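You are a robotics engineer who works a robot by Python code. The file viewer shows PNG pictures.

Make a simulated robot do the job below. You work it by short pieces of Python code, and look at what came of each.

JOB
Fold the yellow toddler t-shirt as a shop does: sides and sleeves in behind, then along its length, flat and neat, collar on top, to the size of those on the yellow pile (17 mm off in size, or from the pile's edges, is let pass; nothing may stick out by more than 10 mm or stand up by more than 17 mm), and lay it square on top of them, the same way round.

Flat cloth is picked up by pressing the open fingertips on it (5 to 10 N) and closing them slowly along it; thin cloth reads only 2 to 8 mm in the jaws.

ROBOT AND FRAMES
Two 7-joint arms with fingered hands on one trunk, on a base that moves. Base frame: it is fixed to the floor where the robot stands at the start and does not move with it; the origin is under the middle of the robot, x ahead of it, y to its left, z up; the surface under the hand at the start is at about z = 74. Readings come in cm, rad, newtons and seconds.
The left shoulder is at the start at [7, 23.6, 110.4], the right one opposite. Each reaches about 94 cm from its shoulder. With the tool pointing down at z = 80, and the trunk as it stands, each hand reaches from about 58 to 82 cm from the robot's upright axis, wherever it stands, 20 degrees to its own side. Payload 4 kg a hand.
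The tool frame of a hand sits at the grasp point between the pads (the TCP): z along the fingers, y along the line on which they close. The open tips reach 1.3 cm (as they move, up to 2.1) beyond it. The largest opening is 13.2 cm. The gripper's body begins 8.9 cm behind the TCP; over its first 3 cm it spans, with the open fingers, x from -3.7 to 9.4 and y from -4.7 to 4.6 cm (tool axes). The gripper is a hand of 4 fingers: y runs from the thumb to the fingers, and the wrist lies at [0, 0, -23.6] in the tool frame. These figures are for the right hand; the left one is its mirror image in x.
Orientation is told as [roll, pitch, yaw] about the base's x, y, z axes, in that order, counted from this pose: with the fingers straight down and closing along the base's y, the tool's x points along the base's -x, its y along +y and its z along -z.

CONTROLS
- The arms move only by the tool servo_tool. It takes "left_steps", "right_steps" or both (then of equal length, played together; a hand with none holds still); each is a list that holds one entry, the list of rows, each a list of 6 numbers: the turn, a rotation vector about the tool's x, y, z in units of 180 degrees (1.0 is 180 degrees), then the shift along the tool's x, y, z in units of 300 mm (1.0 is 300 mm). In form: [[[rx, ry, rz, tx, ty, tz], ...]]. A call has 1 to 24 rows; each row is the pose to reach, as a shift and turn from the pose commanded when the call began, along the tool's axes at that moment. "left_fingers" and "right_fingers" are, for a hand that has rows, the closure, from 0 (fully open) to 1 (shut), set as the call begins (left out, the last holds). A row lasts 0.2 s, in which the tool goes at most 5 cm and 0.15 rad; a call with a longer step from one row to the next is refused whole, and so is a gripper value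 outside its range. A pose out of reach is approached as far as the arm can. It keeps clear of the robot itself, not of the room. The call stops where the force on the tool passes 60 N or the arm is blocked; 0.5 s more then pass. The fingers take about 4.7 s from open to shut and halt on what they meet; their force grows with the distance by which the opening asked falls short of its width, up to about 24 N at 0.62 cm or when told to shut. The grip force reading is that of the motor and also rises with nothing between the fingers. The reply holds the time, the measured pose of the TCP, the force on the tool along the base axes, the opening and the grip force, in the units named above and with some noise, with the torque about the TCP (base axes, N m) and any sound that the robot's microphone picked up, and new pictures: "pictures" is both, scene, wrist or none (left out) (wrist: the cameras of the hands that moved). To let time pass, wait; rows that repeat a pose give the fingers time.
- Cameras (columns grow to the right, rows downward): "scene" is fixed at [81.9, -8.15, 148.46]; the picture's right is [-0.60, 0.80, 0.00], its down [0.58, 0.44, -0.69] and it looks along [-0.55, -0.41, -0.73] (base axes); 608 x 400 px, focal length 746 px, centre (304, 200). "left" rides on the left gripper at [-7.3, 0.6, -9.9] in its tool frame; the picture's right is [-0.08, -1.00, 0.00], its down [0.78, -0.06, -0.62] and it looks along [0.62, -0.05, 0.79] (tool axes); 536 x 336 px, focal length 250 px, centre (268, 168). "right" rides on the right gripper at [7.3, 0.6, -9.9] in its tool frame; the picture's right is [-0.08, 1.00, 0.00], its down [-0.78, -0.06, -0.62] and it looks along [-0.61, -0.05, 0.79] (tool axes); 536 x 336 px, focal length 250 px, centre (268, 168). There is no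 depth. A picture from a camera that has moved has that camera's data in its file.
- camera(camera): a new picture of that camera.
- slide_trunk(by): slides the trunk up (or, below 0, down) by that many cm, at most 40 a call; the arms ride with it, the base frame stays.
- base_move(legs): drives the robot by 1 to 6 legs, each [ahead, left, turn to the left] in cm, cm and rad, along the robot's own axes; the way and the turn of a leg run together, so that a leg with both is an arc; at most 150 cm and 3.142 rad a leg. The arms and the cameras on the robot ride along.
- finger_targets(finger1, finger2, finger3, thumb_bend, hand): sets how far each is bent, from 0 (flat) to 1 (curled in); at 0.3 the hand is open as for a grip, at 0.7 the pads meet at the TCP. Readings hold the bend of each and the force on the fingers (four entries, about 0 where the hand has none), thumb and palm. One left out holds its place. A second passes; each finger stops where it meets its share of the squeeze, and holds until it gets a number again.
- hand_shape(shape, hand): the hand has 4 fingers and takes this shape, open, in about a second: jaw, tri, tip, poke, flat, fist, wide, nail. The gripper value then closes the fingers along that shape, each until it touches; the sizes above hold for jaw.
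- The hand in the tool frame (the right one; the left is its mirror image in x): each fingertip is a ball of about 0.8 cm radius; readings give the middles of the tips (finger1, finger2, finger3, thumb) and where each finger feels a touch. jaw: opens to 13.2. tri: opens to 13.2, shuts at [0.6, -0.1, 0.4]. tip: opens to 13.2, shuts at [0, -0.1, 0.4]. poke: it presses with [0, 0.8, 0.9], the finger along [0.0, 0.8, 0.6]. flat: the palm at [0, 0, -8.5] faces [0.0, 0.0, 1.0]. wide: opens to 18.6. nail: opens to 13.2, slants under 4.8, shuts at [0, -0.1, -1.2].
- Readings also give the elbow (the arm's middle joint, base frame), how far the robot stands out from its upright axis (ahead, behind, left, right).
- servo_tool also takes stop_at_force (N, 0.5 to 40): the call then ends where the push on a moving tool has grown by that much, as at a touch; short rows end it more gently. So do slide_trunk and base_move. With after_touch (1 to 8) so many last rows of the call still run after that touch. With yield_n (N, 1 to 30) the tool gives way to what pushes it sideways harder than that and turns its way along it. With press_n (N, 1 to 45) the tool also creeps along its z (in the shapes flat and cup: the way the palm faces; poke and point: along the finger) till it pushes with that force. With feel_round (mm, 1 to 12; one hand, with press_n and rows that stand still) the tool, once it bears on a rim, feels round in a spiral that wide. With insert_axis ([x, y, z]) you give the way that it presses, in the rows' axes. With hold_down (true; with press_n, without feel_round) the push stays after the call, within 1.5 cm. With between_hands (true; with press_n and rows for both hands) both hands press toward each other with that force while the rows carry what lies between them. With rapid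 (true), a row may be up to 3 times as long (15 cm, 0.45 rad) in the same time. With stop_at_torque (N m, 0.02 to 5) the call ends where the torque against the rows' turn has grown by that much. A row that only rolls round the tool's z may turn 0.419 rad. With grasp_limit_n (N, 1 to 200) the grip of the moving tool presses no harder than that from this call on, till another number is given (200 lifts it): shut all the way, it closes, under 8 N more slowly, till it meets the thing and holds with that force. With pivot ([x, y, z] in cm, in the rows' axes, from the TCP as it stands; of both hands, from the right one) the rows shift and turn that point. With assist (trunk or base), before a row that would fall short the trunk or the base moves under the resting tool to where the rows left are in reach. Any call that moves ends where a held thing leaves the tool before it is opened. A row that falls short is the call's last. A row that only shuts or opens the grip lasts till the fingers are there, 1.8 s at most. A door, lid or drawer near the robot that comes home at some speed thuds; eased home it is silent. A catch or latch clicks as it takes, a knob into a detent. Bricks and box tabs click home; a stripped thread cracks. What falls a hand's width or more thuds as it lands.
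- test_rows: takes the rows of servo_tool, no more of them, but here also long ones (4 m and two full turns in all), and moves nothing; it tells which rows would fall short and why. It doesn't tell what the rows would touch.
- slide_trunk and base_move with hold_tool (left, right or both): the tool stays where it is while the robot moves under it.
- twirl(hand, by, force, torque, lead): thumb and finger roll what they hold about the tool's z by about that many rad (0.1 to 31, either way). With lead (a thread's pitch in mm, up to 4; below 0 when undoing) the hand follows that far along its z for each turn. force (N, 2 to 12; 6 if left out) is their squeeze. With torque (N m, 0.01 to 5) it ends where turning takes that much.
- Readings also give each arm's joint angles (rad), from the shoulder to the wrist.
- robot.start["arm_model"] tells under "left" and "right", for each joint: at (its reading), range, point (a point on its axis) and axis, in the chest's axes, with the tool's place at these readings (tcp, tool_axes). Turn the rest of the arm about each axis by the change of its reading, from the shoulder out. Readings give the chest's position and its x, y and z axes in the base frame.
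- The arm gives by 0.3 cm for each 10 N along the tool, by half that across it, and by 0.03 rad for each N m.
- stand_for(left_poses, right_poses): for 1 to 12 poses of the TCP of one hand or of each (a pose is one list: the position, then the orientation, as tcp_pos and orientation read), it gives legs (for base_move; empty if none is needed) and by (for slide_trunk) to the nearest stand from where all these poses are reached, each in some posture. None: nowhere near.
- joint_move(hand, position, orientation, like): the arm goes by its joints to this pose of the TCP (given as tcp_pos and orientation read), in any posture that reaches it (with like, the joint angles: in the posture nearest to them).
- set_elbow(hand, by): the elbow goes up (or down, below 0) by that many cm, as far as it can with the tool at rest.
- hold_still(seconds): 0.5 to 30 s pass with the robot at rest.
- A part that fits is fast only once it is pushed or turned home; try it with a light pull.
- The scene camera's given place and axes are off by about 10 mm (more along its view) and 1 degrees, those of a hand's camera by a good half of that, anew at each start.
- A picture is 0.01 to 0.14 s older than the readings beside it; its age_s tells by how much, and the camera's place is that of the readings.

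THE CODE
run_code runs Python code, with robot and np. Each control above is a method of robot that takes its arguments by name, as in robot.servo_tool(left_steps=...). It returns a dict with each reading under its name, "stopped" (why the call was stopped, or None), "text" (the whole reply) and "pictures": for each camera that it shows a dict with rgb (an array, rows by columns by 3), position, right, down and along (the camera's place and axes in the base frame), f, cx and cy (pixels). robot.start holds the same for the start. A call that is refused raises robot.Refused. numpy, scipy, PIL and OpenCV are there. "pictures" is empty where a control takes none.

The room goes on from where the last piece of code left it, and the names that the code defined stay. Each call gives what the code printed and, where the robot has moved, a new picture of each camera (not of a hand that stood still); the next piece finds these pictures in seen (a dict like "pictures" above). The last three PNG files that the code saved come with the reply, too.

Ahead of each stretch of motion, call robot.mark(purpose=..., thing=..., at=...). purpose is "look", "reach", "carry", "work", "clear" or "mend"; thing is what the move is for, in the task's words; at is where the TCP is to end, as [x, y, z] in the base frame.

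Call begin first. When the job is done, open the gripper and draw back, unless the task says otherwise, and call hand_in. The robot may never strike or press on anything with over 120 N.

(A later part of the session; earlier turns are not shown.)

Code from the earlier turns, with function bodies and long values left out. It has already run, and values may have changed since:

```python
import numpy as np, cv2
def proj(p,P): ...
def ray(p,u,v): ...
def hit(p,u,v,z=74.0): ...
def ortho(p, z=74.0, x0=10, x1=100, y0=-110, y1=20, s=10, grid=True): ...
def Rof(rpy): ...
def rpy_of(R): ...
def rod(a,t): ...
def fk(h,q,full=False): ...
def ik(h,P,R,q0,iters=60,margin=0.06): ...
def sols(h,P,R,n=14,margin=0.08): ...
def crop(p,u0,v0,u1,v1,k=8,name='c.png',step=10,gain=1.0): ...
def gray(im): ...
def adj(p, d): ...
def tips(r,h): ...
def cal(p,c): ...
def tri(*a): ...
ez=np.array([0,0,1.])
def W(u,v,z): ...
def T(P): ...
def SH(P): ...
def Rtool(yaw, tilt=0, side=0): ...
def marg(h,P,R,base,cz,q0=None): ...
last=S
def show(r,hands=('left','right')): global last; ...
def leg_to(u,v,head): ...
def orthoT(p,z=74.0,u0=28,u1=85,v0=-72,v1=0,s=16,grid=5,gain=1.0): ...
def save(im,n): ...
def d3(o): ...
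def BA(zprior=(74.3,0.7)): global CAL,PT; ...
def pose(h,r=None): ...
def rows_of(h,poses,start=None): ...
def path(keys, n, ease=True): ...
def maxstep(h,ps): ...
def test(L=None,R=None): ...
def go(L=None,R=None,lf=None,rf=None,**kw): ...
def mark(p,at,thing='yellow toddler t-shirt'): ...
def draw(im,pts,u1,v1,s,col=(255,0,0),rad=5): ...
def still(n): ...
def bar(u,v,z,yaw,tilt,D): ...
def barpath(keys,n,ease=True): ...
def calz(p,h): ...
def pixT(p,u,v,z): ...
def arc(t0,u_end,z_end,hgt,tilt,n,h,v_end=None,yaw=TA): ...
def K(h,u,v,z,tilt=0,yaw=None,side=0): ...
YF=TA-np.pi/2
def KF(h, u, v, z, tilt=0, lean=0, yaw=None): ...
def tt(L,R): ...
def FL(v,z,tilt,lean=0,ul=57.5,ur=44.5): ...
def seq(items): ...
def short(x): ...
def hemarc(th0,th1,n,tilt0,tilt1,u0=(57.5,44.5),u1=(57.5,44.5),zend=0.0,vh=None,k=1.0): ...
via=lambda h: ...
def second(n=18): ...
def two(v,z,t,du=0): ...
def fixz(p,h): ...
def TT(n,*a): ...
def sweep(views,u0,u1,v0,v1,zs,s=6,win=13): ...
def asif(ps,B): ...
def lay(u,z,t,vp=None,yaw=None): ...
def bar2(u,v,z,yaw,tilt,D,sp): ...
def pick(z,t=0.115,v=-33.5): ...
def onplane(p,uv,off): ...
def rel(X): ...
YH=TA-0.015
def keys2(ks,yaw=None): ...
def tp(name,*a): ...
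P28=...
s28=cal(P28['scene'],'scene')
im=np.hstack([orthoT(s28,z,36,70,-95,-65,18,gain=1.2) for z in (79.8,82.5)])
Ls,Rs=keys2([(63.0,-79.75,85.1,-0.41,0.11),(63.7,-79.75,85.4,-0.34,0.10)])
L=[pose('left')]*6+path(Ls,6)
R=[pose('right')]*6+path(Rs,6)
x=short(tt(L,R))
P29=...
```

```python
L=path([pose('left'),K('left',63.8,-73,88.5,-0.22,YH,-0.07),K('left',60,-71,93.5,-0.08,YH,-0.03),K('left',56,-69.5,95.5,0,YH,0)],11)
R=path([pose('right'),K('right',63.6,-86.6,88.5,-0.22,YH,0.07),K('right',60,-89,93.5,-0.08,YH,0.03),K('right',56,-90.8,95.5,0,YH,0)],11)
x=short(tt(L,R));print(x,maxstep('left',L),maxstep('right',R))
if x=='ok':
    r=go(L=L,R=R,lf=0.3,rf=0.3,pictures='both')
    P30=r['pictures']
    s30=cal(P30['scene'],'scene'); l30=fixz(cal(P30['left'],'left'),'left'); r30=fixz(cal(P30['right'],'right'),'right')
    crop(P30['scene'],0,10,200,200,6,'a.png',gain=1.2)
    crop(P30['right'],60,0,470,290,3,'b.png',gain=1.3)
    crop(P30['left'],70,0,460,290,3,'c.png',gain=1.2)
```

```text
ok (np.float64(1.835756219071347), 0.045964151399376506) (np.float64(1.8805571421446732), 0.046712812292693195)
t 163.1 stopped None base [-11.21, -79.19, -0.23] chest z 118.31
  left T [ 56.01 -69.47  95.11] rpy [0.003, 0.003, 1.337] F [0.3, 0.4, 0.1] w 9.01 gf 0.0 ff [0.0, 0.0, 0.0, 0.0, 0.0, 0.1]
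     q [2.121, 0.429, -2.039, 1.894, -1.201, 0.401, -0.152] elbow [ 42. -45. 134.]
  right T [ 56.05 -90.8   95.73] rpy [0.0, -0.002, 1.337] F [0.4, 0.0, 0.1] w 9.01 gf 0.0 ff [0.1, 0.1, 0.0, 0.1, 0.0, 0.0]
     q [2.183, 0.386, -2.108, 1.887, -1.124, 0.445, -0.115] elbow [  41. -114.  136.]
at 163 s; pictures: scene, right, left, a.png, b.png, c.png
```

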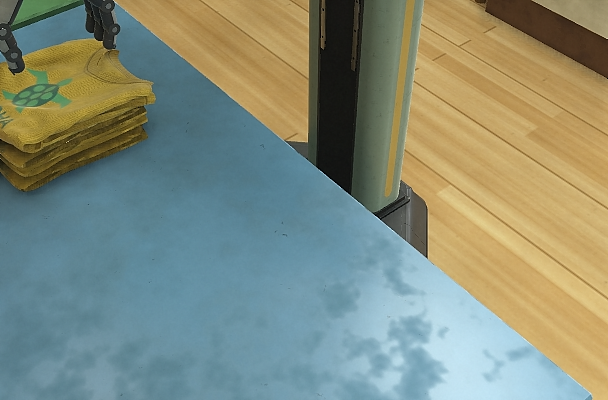

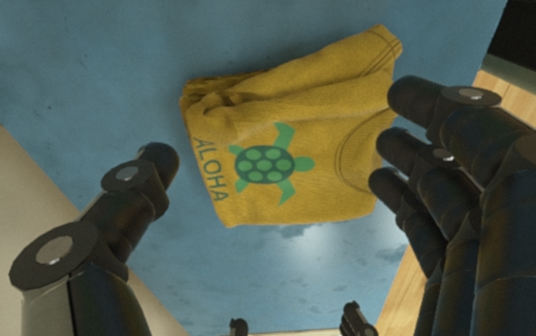

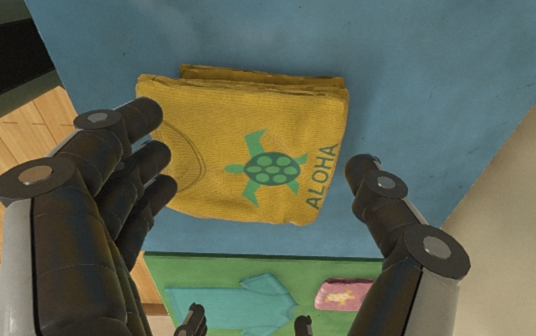

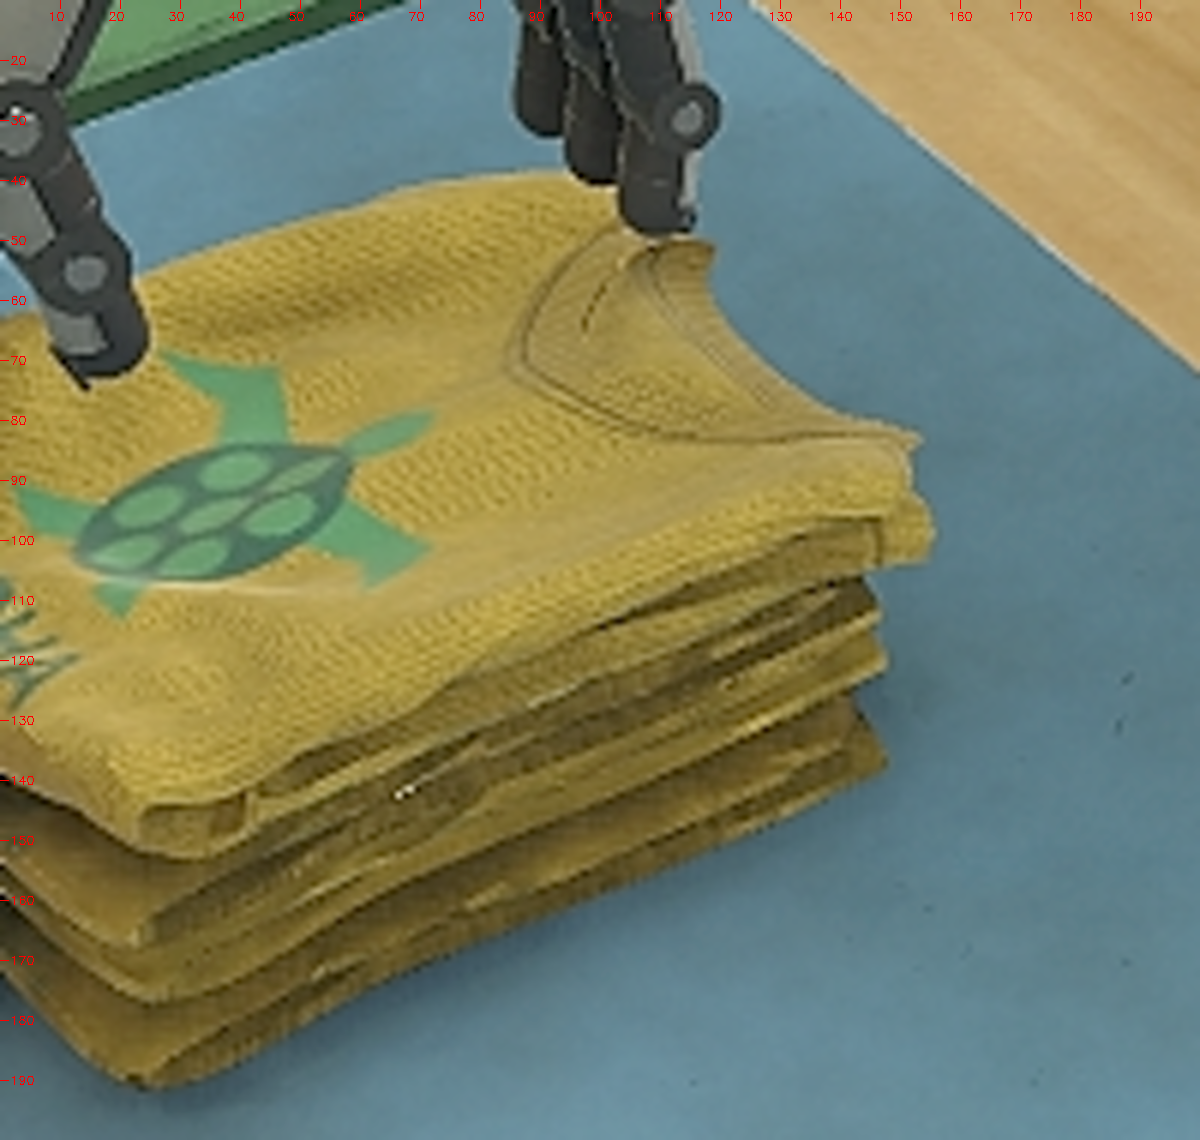

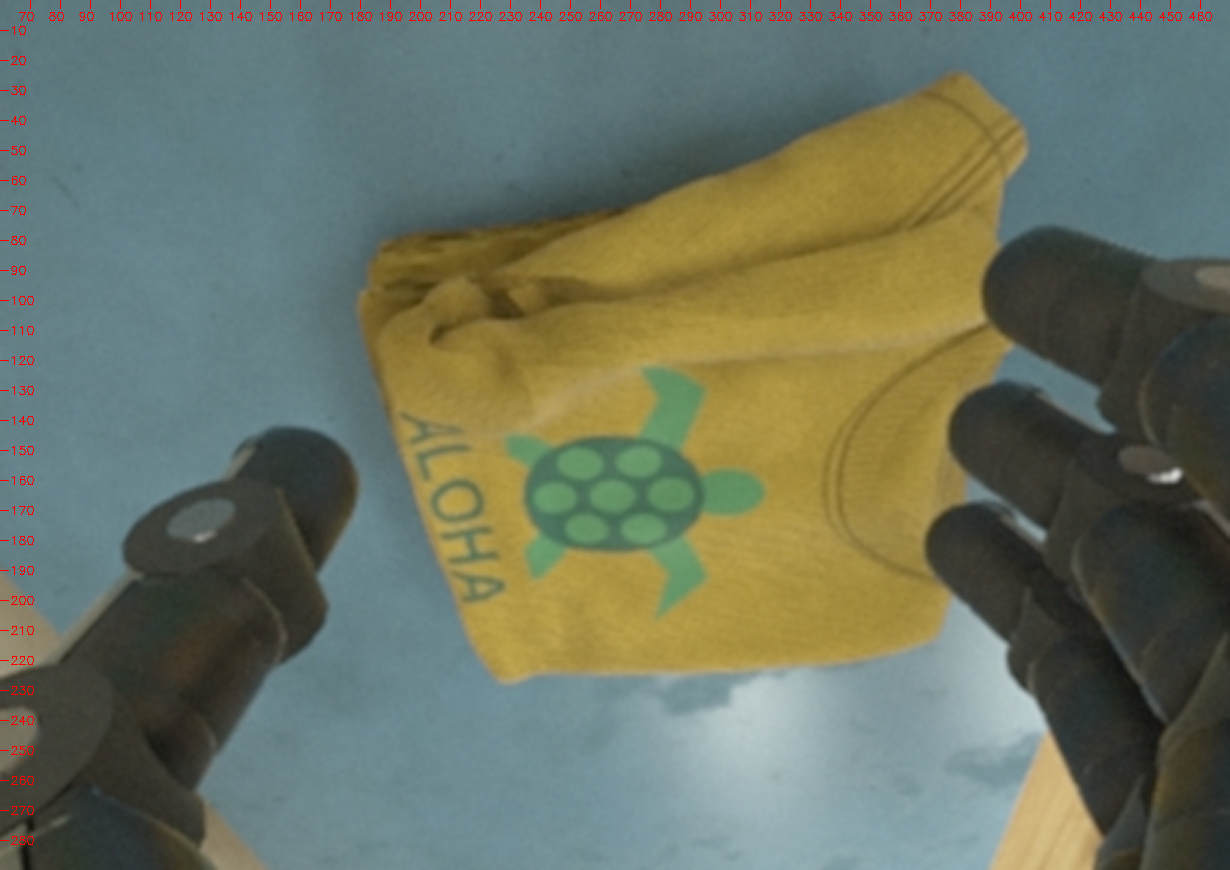

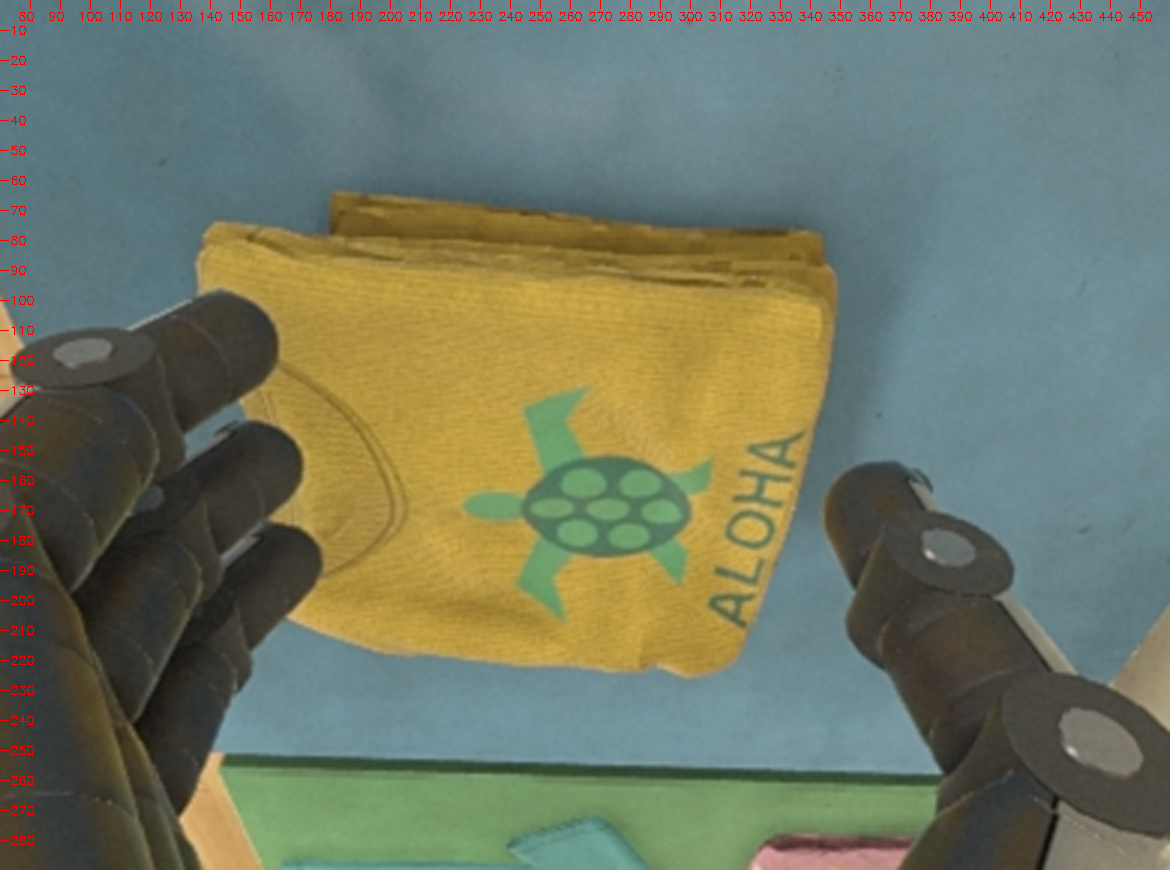

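```python
crop(P30['right'],170,10,420,150,5,'a.png',gain=1.3)
im=np.hstack([orthoT(l30,81.5,38,70,-98,-66,19,gain=1.2),orthoT(r30,81.0,38,70,-98,-66,19,gain=1.3)])
save(im,'b.png')
r29=fixz(cal(P29['right'],'right'),'right'); l29=fixz(cal(P29['left'],'left'),'left')
crop(P29['right'],170,0,536,200,3,'c.png',gain=1.3)
tp('turtle centre',(s30,(35.5,95.5)),(l30,(271.5,169.5)),(r30,(264,165.3)))
tp('turtle head',(s30,(72,78.5)),(l30,(224,168.3)),(r30,(314.3,164)))
tp('R flipper tip',(s30,(27,68.5)),(l30,(258.3,207)),(r30,(274,122.7)))
tp('L flipper tip',(s30,(60.5,108)),(l30,(266.5,128.7)),(r30,(279.5,206)))
tp('L foot',(s30,(20.5,113)),(l30,(307.3,153)),(r30,(239,193)))
tp('collar front',(s30,(87,70)),(l30,(201,168)),(r30,(339,163)))
tp('FL corner',(s30,(22,146)),(l30,(344,101)),(r30,(228,227.3)))
```

```text
turtle centre [ 57.52 -80.3   82.28] [array([-0. , -0.1]), array([1.6, 0.1]), array([ 1.6, -0.2])]
turtle head [ 51.88 -80.15  82.62] [array([-0.3,  0.2]), array([ 1.2, -0. ]), array([1.8, 0.2])]
R flipper tip [ 56.01 -85.97  83.07] [array([-0.5, -0.1]), array([ 0.4, -0.3]), array([ 1., -0.])]
L flipper tip [ 56.4  -74.35  83.14] [array([0.1, 0. ]), array([-0.2,  0.1]), array([-0.2,  0. ])]
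L foot [ 61.06 -77.04  83.08] [array([-0.2, -0.6]), array([ 0.2, -0.7]), array([-0. , -0.3])]
collar front [ 49.27 -80.18  82.84] [array([0.5, 0.5]), array([1.4, 0.7]), array([1.2, 0.3])]
FL corner [ 63.68 -70.84  82.98] [array([ 0.1, -1.5]), array([ 0.9, -2. ]), array([-0.3, -0.9])]
at 163 s; pictures: a.png, b.png, c.png
```

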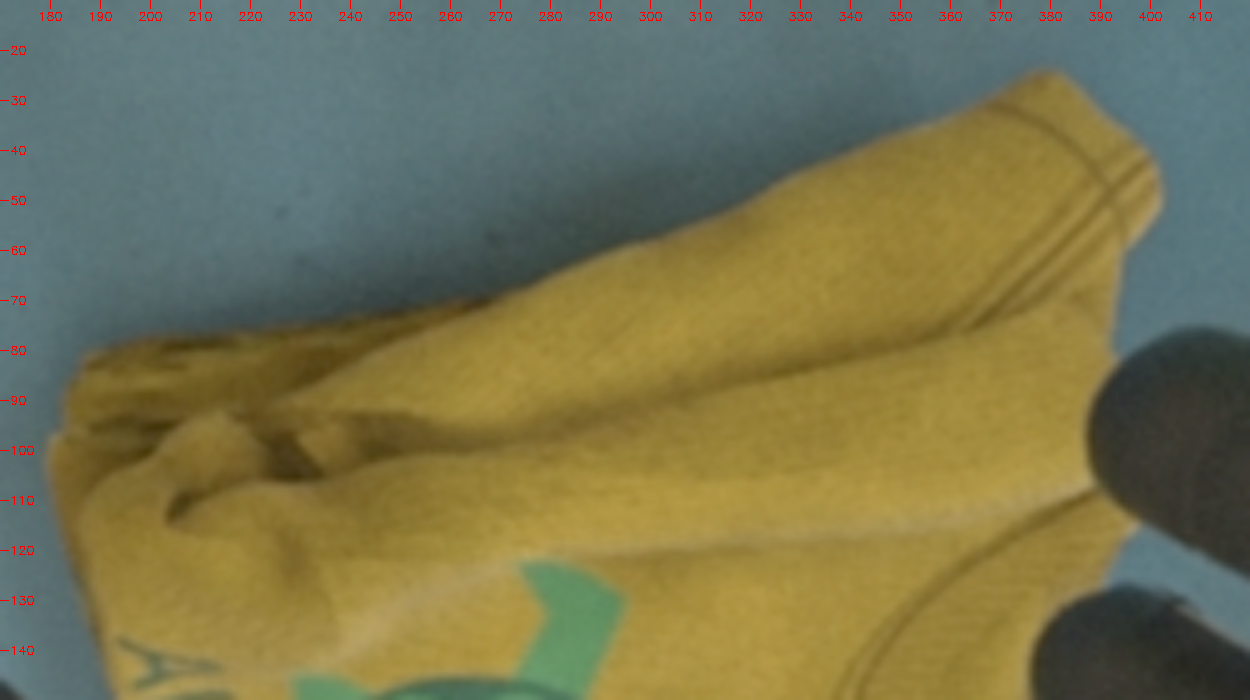

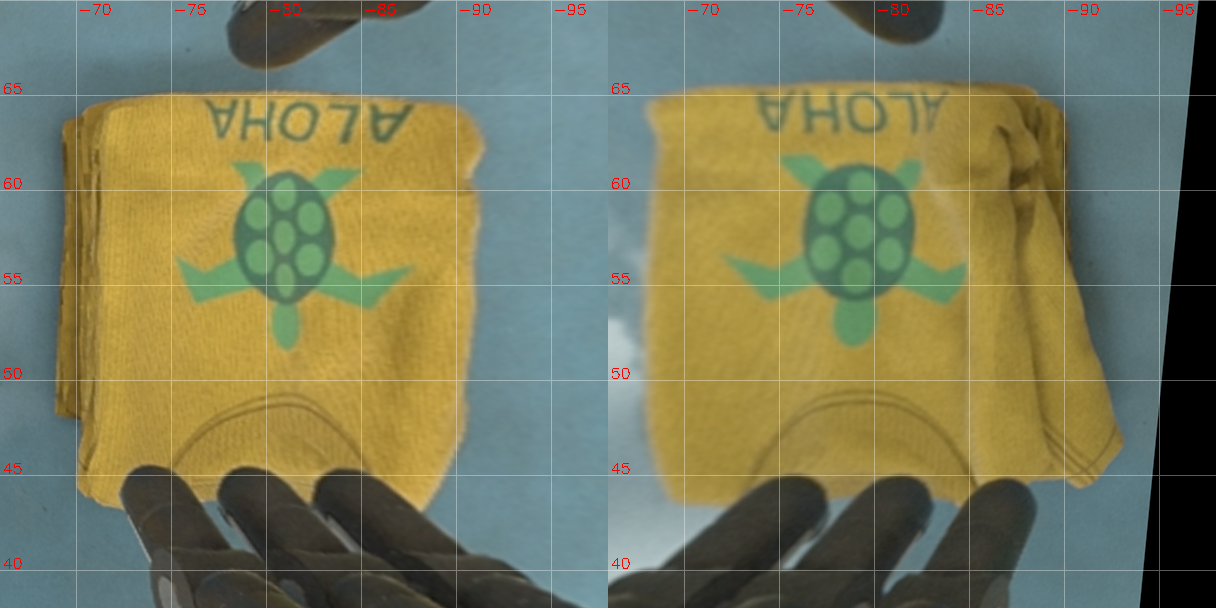

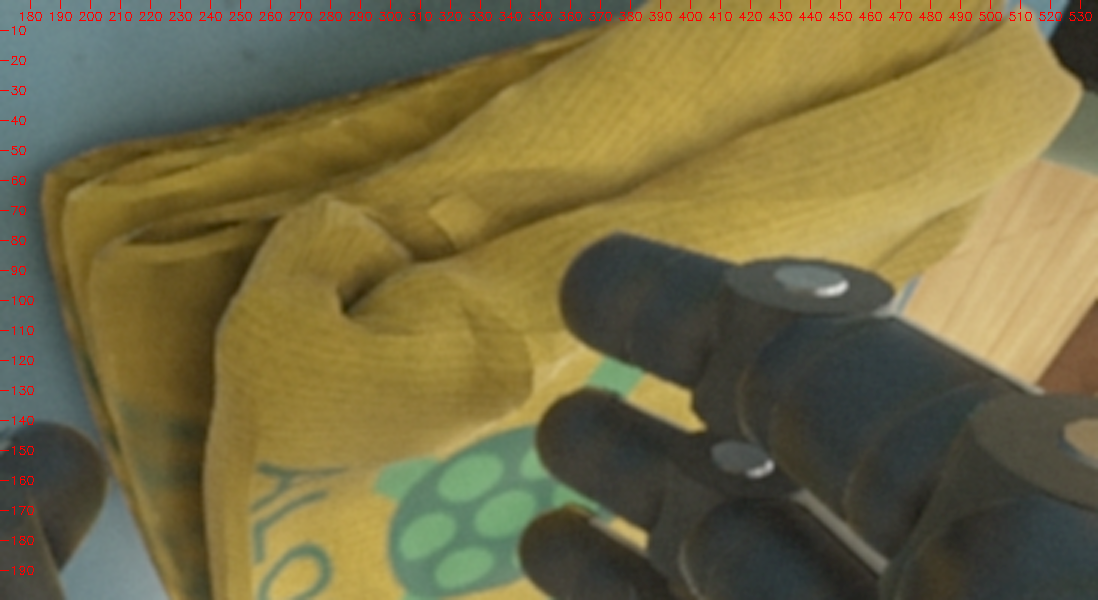

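```python
print(YF, robot.start['arm_model']['left'].keys() if isinstance(robot.start['arm_model']['left'],dict) else type(robot.start['arm_model']['left']))
am=robot.start['arm_model']
for h in ('left','right'):
    try: print(h,[j['range'] for j in am[h]['joints']])
    except Exception as e: print(am[h])
Lp=[pose('left'),KF('left',53,-77,94.5,0,0,YF+0.8),KF('left',49,-84.5,92.5,0.05,0)]
Rp=[pose('right'),KF('right',50,-96,93,-0.2,0.1,YF+0.9),KF('right',43,-99.5,87.5,-0.6,0.35,YF+0.15)]
L=path(Lp,16);R=path(Rp,16)
print(short(tt(L,R)),maxstep('left',L),maxstep('right',R))
# whole plan
Lp2=Lp+[KF('left',47.5,-87,83.7,-0.15,0),KF('left',50,-83,91,0.2,0),KF('left',55.5,-77,92.5,0.45,-0.1)]
Rp2=Rp+[KF('right',44,-101,87.5,-0.6,0.35,YF+0.15),KF('right',48,-92,81.3,-0.8,0,YF+0.25),KF('right',47,-85.5,83.8,-0.15,0.1,YF-0.1)]
L2=Lp2[1:]+[Lp2[-1]]*2; R2=Rp2[1:3]+[Rp2[3]]*3+Rp2[4:]
print(tt(L2,R2))
```

```text
-1.7857963267948966 dict_keys(['at', 'range', 'point', 'axis', 'slides', 'tcp', 'tool_axes'])
{'at': [2.44503, -0.16197, -2.09335, 1.27008, -1.20916, 1.01526, -1.74498], 'range': [[-1.15192, 2.96706], [-0.40143, 2.56563], [-2.56563, 2.56563], [0.03491, 2.51327], [-1.46608, 1.46608], [-2.00713, 2.00713], [-3.00197, 3.00197]], 'point': [[6.68, 16.46, 0.01], [6.68, 23.78, 0.0], [13.26, 22.12, 7.91], [29.53, 15.55, 25.03], [44.26, -8.37, 22.64], [50.83, -7.16, 18.52], [50.85, -7.19, 13.02]], 'axis': [[0.0, -1.0, 0.0021], [-0.7689, 0.0013, 0.6394], [-0.631, 0.1596, -0.7592], [0.7177, 0.4915, -0.4932], [-0.5155, -0.1011, -0.8509], [-0.1839, 0.9829, -0.0054], [-0.0034, 0.0048, 1.0]], 'slides': [False, False, False, False, False, False, False], 'tcp': [50.91, -7.27, -5.12], 'tool_axes': [[-0.9999, -0.0107, -0.0034], [-0.0107, 0.9999, -0.0048], [0.0034, -0.0048, -1.0]]}
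{'at': [-0.05166, 2.40663, -0.00803, 1.6797, -1.35787, 0.81472, 0.22096], 'range': [[-1.15192, 2.96706], [-0.40143, 2.56563], [-2.56563, 2.56563], [0.03491, 2.51327], [-1.46608, 1.46608], [-2.00713, 2.00713], [-3.00197, 3.00197]], 'point': [[6.68, -15.99, 0.08], [6.68, -23.32, 0.1], [7.06, -30.29, 7.83], [11.07, -46.58, 25.71], [39.23, -46.8, 24.25], [40.55, -52.39, 18.9], [40.61, -52.41, 13.4]], 'axis': [[0.0, -1.0, 0.0021], [-0.9988, 0.0001, 0.0487], [0.0361, -0.669, 0.7424], [0.0407, 0.7433, 0.6678], [0.1444, -0.6657, 0.7321], [0.975, 0.2221, 0.0097], [0.011, -0.0045, -0.9999]], 'slides': [False, False, False, False, False, False, False], 'tcp': [40.81, -52.5, -4.73], 'tool_axes': [[-0.9999, -0.003, -0.0109], [-0.003, 1.0, -0.0046], [0.011, -0.0045, -0.9999]]}
ok (np.float64(1.2551576152985535), 0.11614746882123948) (np.float64(1.2873066810678613), 0.11054533010403912)
['every row is in reach']
at 163 s; pictures: scene
```

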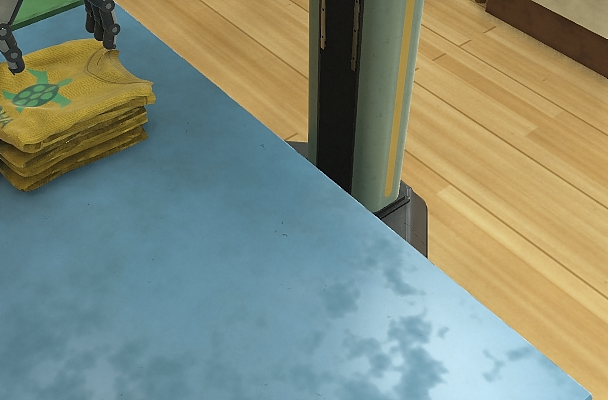

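```python
mark('mend',W(48,-92,81.3),thing='hem corner of the yellow toddler t-shirt')
r=go(L=L,R=R,lf=0.58,rf=0.62,pictures='both')
P31=r['pictures']
s31=cal(P31['scene'],'scene'); l31=fixz(cal(P31['left'],'left'),'left'); r31=fixz(cal(P31['right'],'right'),'right')
save(cv2.resize(P31['right']['rgb'],None,fx=2.4,fy=2.4,interpolation=cv2.INTER_CUBIC),'a.png')
save(cv2.resize(P31['left']['rgb'],None,fx=2.4,fy=2.4,interpolation=cv2.INTER_CUBIC),'b.png')
print(T(r31['position']),T(l31['position']))
```

```text
t 167.4 stopped None base [-11.21, -79.19, -0.23] chest z 118.27
  left T [ 48.93 -84.56  92.09] rpy [-0.042, 0.0, -0.208] F [0.3, 0.1, 0.2] w 5.58 gf 0.1 ff [0.0, 0.0, 0.0, 0.1, 0.0, 0.0]
     q [2.143, 0.066, -2.033, 1.913, -0.946, 0.389, -1.271] elbow [ 44. -57. 136.]
  right T [ 42.94 -99.52  87.82] rpy [0.544, -0.344, -0.054] F [0.5, 0.0, 0.2] w 5.03 gf 0.1 ff [0.0, 0.1, 0.0, 0.0, 0.0, 0.0]
     q [1.937, 1.485, -2.171, 2.471, -0.791, 0.023, 0.646] elbow [  18. -138.  119.]
[  34.605 -105.365   92.914] [ 56.572 -83.8   102.655]
at 167 s; pictures: scene, right, left, a.png, b.png
```

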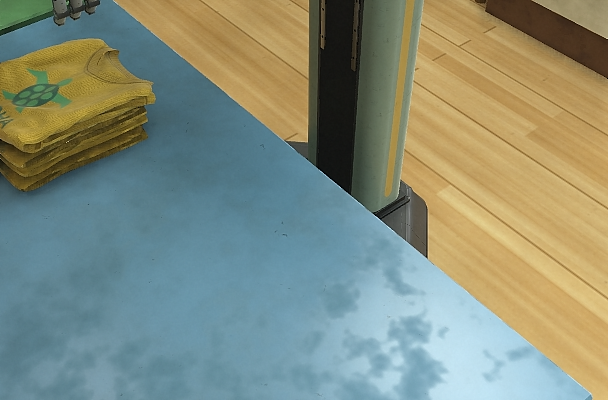

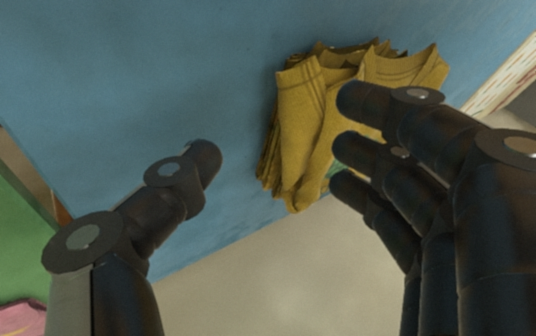

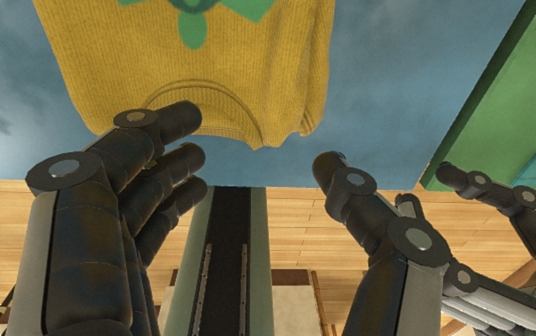

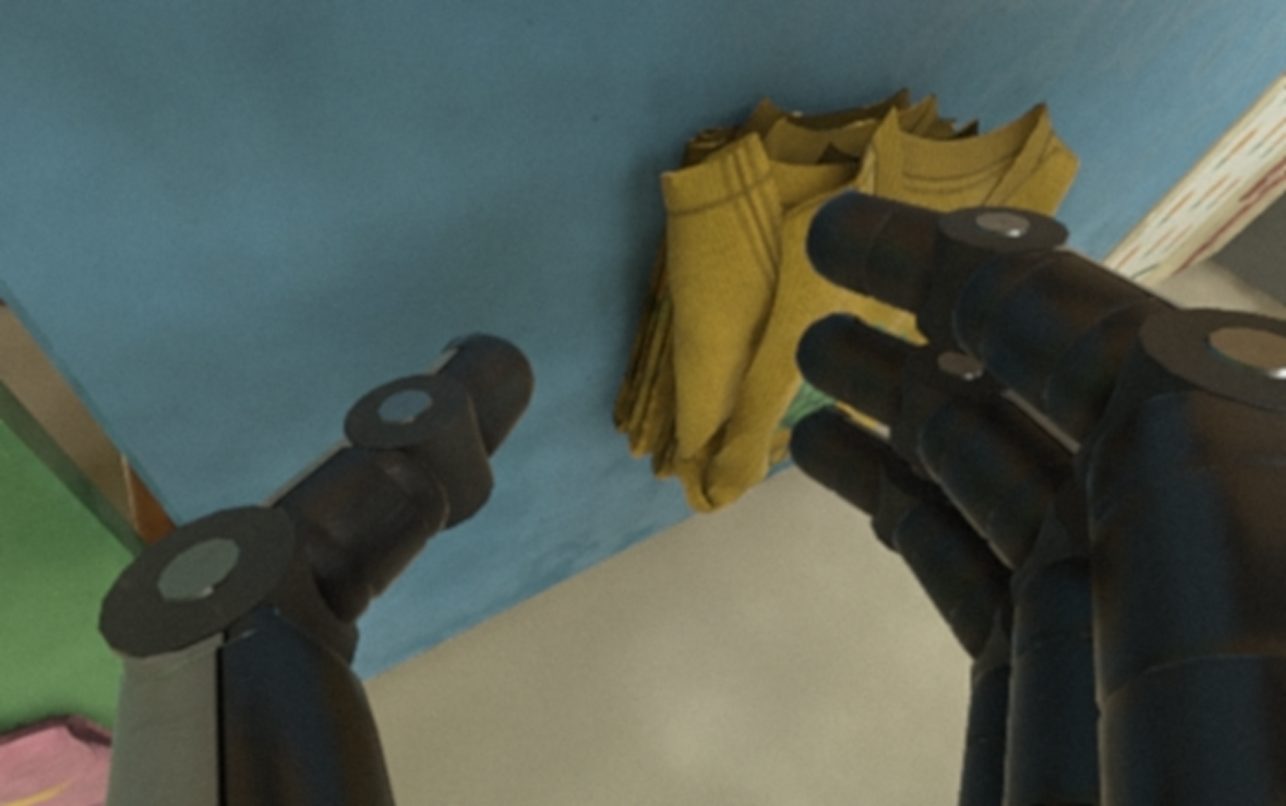

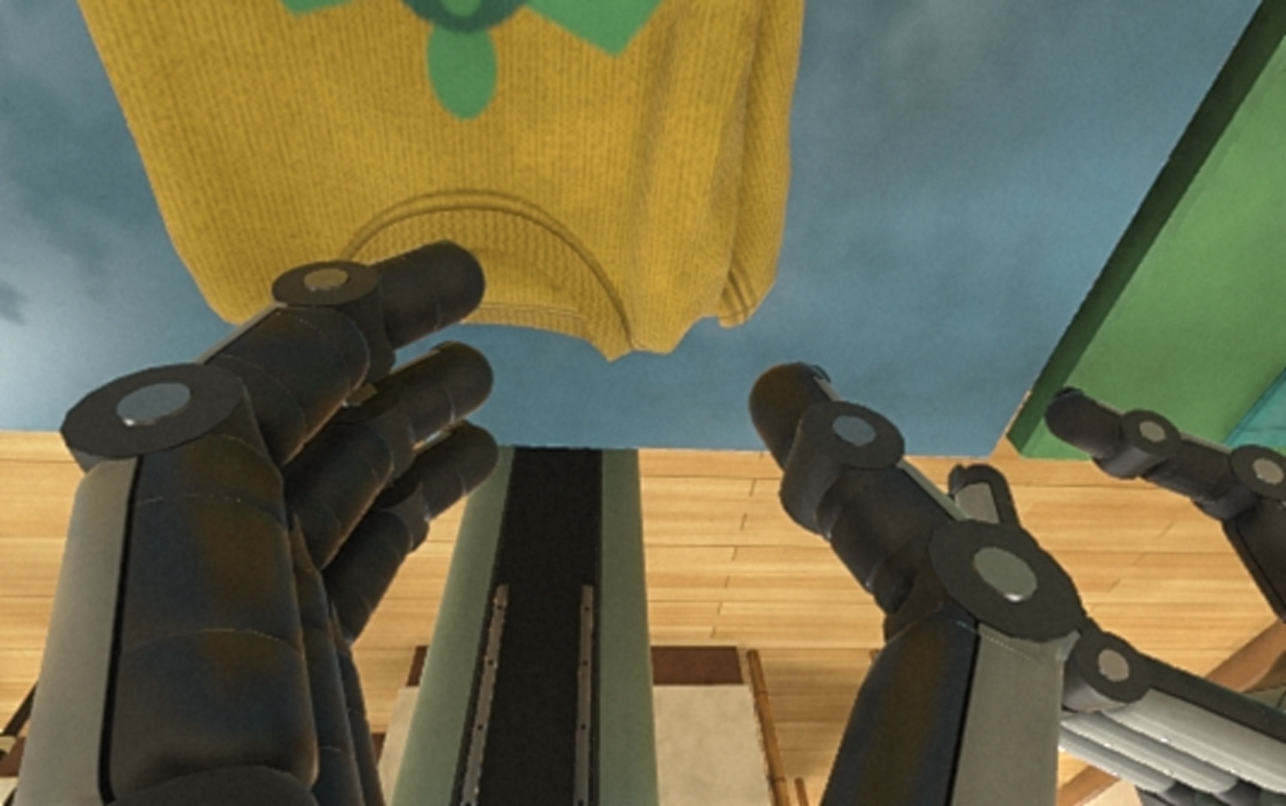

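```python
def avgpic(c,n=8):
    ps=[robot.camera(camera=c)['pictures'][c] for _ in range(n)]
    p=dict(ps[-1]); p['rgb']=np.mean([q['rgb'].astype(float) for q in ps],0).round().astype('u1')
    for k in ('position','right','down','along'): p[k]=np.mean([np.array(q[k],float) for q in ps],0)
    p=cal(p,c)
    return p if c=='scene' else fixz(p,c)
def upright(p,target,f=1100,w=1100,h=800,gain=1.3,sharp=0.8):
    a=np.asarray(target)-p['position']; a/=np.linalg.norm(a); rr=np.cross(a,ez); rr/=np.linalg.norm(rr); d=np.cross(a,rr)
    X,Y=np.meshgrid(np.arange(w)+0.5-w/2,np.arange(h)+0.5-h/2)
    D=a+X[...,None]/f*rr+Y[...,None]/f*d
    uv,z=proj(p,p['position']+D); uv[z<=0]=-10
    src=p['rgb'].astype('f4'); src=src+sharp*(src-cv2.GaussianBlur(src,(0,0),1.3))
    im=cv2.remap(src,(uv[...,0]-0.5).astype('f4'),(uv[...,1]-0.5).astype('f4'),cv2.INTER_CUBIC)
    im=np.ascontiguousarray(np.clip(255*(np.clip(im,0,255)/255.)**(1/gain),0,255).astype('u1'))
    return dict(rgb=im,position=p['position'],right=rr,down=d,along=a,f=f,cx=w/2,cy=h/2)
def ticks(im,step=100):
    im=im.copy()
    for u in range(step,im.shape[1],step): cv2.line(im,(u,0),(u,8),(255,0,0),1); cv2.putText(im,str(u),(u-14,20),0,0.4,(255,0,0),1)
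    for v in range(step,im.shape[0],step): cv2.line(im,(0,v),(8,v),(255,0,0),1); cv2.putText(im,str(v),(10,v+4),0,0.4,(255,0,0),1)
    return im
r31=avgpic('right'); l31=avgpic('left'); s31=avgpic('scene',4)
ur31=upright(r31,W(50,-86,81),f=1200); save(ticks(ur31['rgb']),'a.png')
ul31=upright(l31,W(48,-87,82),f=1200); save(ticks(ul31['rgb']),'b.png')
ur30=upright(r30,W(53,-88,82),f=1100); save(ticks(ur30['rgb']),'c.png')
```

```text
at 167 s; pictures: a.png, b.png, c.png
```

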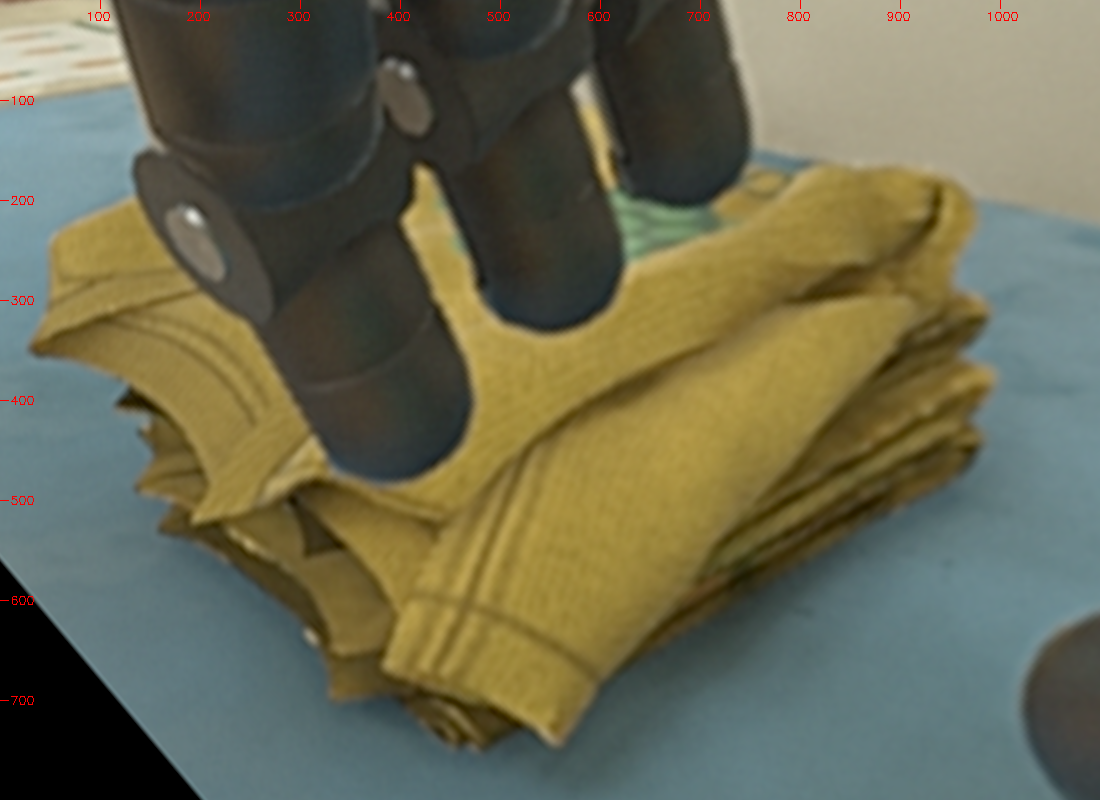

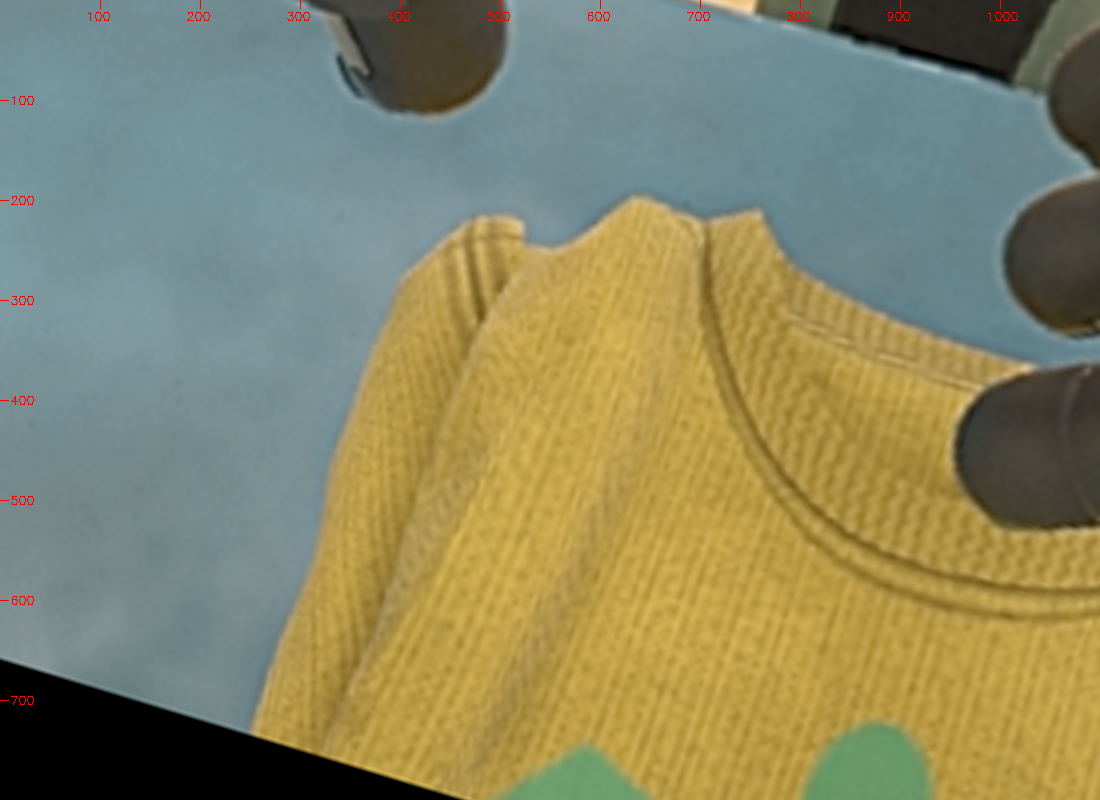

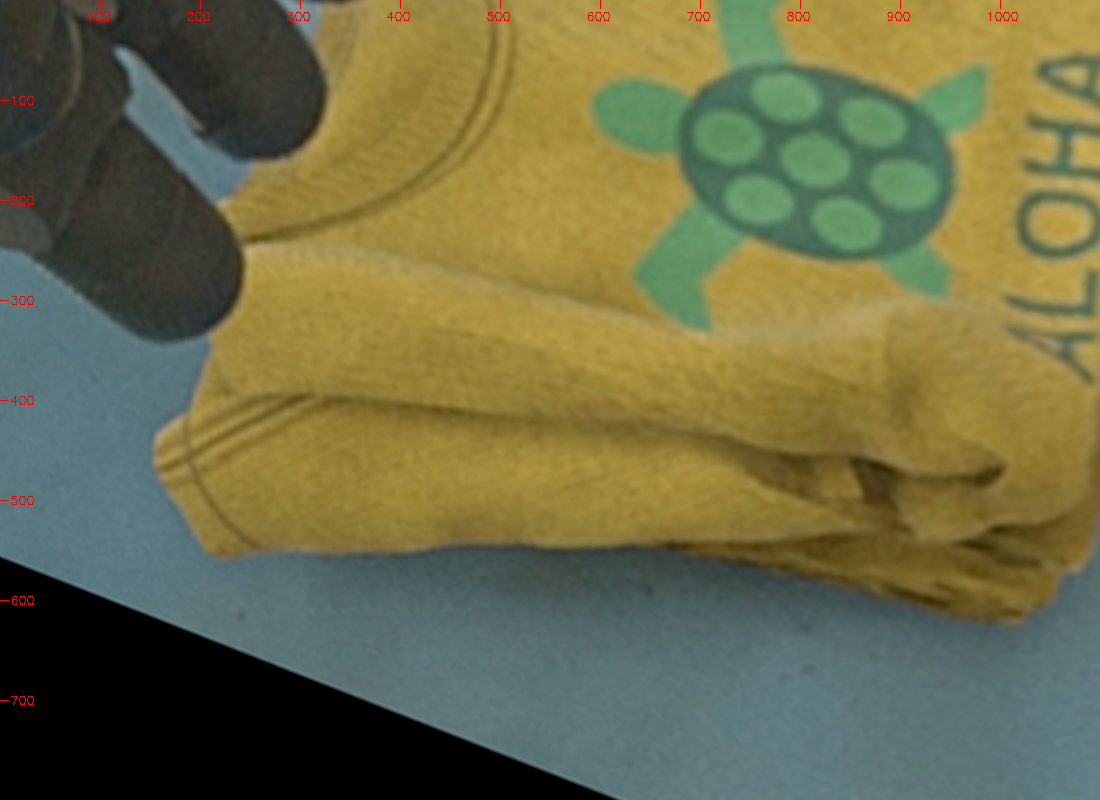

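```python
tp('fold corner',(ur31,(555,742)),(ur30,(212,553)))
tp('hemline at fold',(ur31,(598,682)),(ur30,(260,547)))
tp('seam x hemline',(ur31,(462,603)),(ur30,(189,455)),(ul31,(462,243)))
tp('seam end',(ur31,(433,677)),(ur30,(160,470)))
tp('flap corner',(ur31,(383,668)),(ur30,(154,438)),(ul31,(524,221)))
tp('seam under top',(ur31,(533,447)),(ur30,(310,400)))
tp('collar tip R',(ur31,(192,522)),(ul31,(762,209)))
tp('collar tip R s',(ur31,(192,522)),(s31,(119.5,51)))
tp('collar tip L',(ur31,(30,350)),(s31,(153.5,82.5)))
tp('shoulder crease',(ur31,(325,468)),(ul31,(638,196)))
tp('shoulder low',(ur31,(437,520)),(ul31,(528,252)),(ur30,(225,393)))
tp('fold hole',(ur31,(938,190)),(ur30,(1000,470)))
tp('pile top FR',(ur31,(985,312)),(ur30,(1080,565)))
# ridge of top layer: silhouette in the scene vs silhouette in the right camera
def ridge(pa,ptsa,pb,ptsb):
    for a in ptsa:
        best=None
        for i in range(len(ptsb)-1):
            for t in np.linspace(0,1,21):
                b=np.array(ptsb[i])*(1-t)+np.array(ptsb[i+1])*t
                X,e=tri((pa,a),(pb,b)); err=np.linalg.norm(e[1])
                if best is None or err<best[0]: best=(err,X)
        print('  ',T(best[1]).round(2),round(best[0],1))
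print('ridge top'); ridge(s31,[(95,38.5),(80,39.5),(65,42),(50,47),(35,52),(20,58),(5,62)],ur30,[(245,243),(350,250),(500,283),(700,335),(800,330),(900,300),(1000,322),(1095,385)])
print('top layer right edge'); ridge(ul31,[(510,290),(470,360),(440,450),(400,570),(350,690)],ur30,[(225,393),(310,398),(500,415),(700,430),(800,450)])
print('flap outer edge'); ridge(ul31,[(400,290),(360,380),(330,480),(310,580),(260,710)],ur30,[(212,553),(400,548),(600,545),(800,538),(900,520)])
```

```text
fold corner [ 45.29 -92.34  77.83] [array([9.2, 4.9]), array([-2. , -7.2])]
hemline at fold [ 46.58 -91.99  78.33] [array([8.3, 4.3]), array([-1.9, -6.7])]
seam x hemline [ 44.56 -90.51  80.12] [array([7.3, 7.7]), array([ -6. , -14.4]), array([-7.8,  4.9])]
seam end [ 43.71 -90.91  79.16] [array([11.6,  6.6]), array([-3.4, -9. ])]
flap corner [ 43.04 -89.89  79.01] [array([-0.6,  8.7]), array([ -4., -18.]), array([-16.3,   7. ])]
seam under top [ 47.48 -89.04  81.72] [array([12.9,  7.3]), array([ -4.6, -11.9])]
collar tip R [ 41.66 -84.63  80.37] [array([-10.8,  -4.4]), array([-8.2,  6.9])]
collar tip R s [ 41.74 -84.96  80.39] [array([-0.,  0.]), array([-0.,  0.])]
collar tip L [ 41.92 -74.48  80.52] [array([2. , 0.1]), array([ 0.3, -0.1])]
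shoulder crease [ 43.42 -87.05  82.05] [array([-14.1,  -5. ]), array([-11.1,   8.3])]
shoulder low [ 44.98 -88.97  80.97] [array([2.6, 7.1]), array([-16.2,  13.4]), array([-11.4, -19.4])]
fold hole [ 62.16 -87.71  84.05] [array([11.8,  4. ]), array([ -5. , -15.4])]
pile top FR [ 65.61 -87.62  79.73] [array([10.6,  3.1]), array([ -4.3, -13.1])]
ridge top
   [ 44.96 -86.36  83.04] 16.4
   [ 46.87 -86.63  83.81] 0.0
   [ 49.21 -86.67  84.33] 0.4
   [ 51.57 -86.71  84.46] 0.2
   [ 53.93 -86.8   84.54] 2.1
   [ 56.25 -86.74  84.57] 0.9
   [ 58.58 -86.1   85.28] 0.4
top layer right edge
   [ 45.01 -89.03  79.96] 0.5
   [ 47.29 -88.98  80.92] 0.1
   [ 49.44 -88.73  81.23] 1.8
   [ 51.92 -88.45  81.51] 0.7
   [ 54.24 -88.28  82.09] 0.6
flap outer edge
   [ 44.76 -92.26  76.94] 11.8
   [ 47.21 -91.93  77.66] 1.7
   [ 49.86 -91.35  78.33] 1.7
   [ 52.16 -90.73  78.62] 2.1
   [ 54.86 -90.27  79.54] 1.6
at 167 s; pictures: none, as the robot has not moved
```

```python
print(last['left_fingertips'],last['right_fingertips'])
for z in (78.5,79.3,80): print('body hem',z,[T(hit(ur31,*p,z)).round(1)[:2] for p in [(300,487),(350,535),(400,602)]])
YR=YF-1.1
def KR(u,v,z,t=-0.75,yaw=None): return K('right',u,v,z,t,YR if yaw is None else yaw)
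Lk=[KF('left',47.5,-87.4,83.6,-0.3),KF('left',47.5,-85.8,83.7,-0.25),KF('left',50,-83,89.5,0.1,-0.1),KF('left',54,-79,91.5,0.35,-0.25)]
Rk=[KR(39.5,-93,83.5),KR(43.7,-90.5,79.4),KR(44,-88,83),KR(44.3,-82,82.7)]
print(tt([Lk[0],Lk[1],Lk[2],Lk[3],Lk[3],Lk[3],Lk[3]],[Rk[0]]*4+Rk[1:]))
```

```text
[[-2.28, 3.66, 0.47], [0.01, 3.59, 0.52], [2.25, 3.59, 0.58], [-0.03, -3.81, 0.37]] [[2.27, 3.31, 0.48], [-0.02, 3.34, 0.48], [-2.28, 3.31, 0.57], [-0.03, -3.53, 0.28]]
body hem 78.5 [array([ 45.5, -82. ]), array([ 45.4, -84.6]), array([ 44.9, -87.5])]
body hem 79.3 [array([ 44.9, -83.3]), array([ 44.8, -85.8]), array([ 44.3, -88.5])]
body hem 80 [array([ 44.4, -84.4]), array([ 44.3, -86.8]), array([ 43.8, -89.4])]
['right hand would fall short: row 1, 2, 3, 4, 5, 6, 7 (row 1: joint 4 at its end (1 is at the shoulder); short by 7.2 cm and 1.1 rad; another posture of the arm reaches the last pose; with assist the robot looks for a place from which the rows are in reach)']
at 167 s; pictures: scene
```

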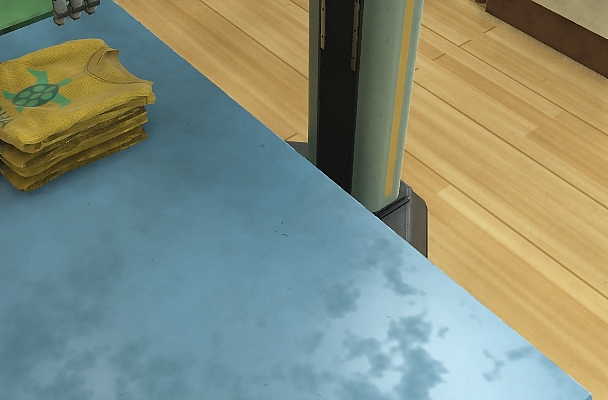

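```python
Lall=[pose('left'),Lk[0],Lk[1],Lk[2],Lk[3],Lk[3],Lk[3],Lk[3], KF('left',48,-86,84,-0.2), KF('left',60,-74,83,0,0)]
Rall=[pose('right')]+[Rk[0]]*4+Rk[1:]+[KR(40,-93,88,-0.3),KF('right',62,-87,83,0,0)]
for B in [(6,-79.8,-0.015,128),(6,-79.8,-0.015,134),(-2,-79.8,-0.015,118.3),(-6,-79.8,-0.015,118.3),(-10,-79.8,-0.015,118.3),(-4,-84,-0.015,118.3),(-2,-79.8,-0.015,124)]:
    print(B,short(tt(asif(Lall,B),asif(Rall,B))))
```

```text
(6, -79.8, -0.015, 128) ok
(6, -79.8, -0.015, 134) ['left hand would fall short: row 10 (row 10: the arm would meet the other arm; short by 16.1 cm and 0.192 rad; ']
(-2, -79.8, -0.015, 118.3) ['right hand would fall short: row 2, 3, 4, 5 (row 2: joint 4, 5 at its end (1 is at the shoulder); short by 1.3']
(-6, -79.8, -0.015, 118.3) ['left hand would fall short: row 10 (row 10: the arm would meet the other arm; short by 1.2 cm and 0.017 rad; a']
(-10, -79.8, -0.015, 118.3) ['left hand would fall short: row 2 (row 2: joint 2, 5 at its end (1 is at the shoulder); short by 2.0 cm and 0.', 'right hand would fall short: row 10 (row 10: the arm would meet the other arm; short by 10.3 cm and 0.506 rad;']
(-4, -84, -0.015, 118.3) ok
(-2, -79.8, -0.015, 124) ok
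at 167 s; pictures: scene
```

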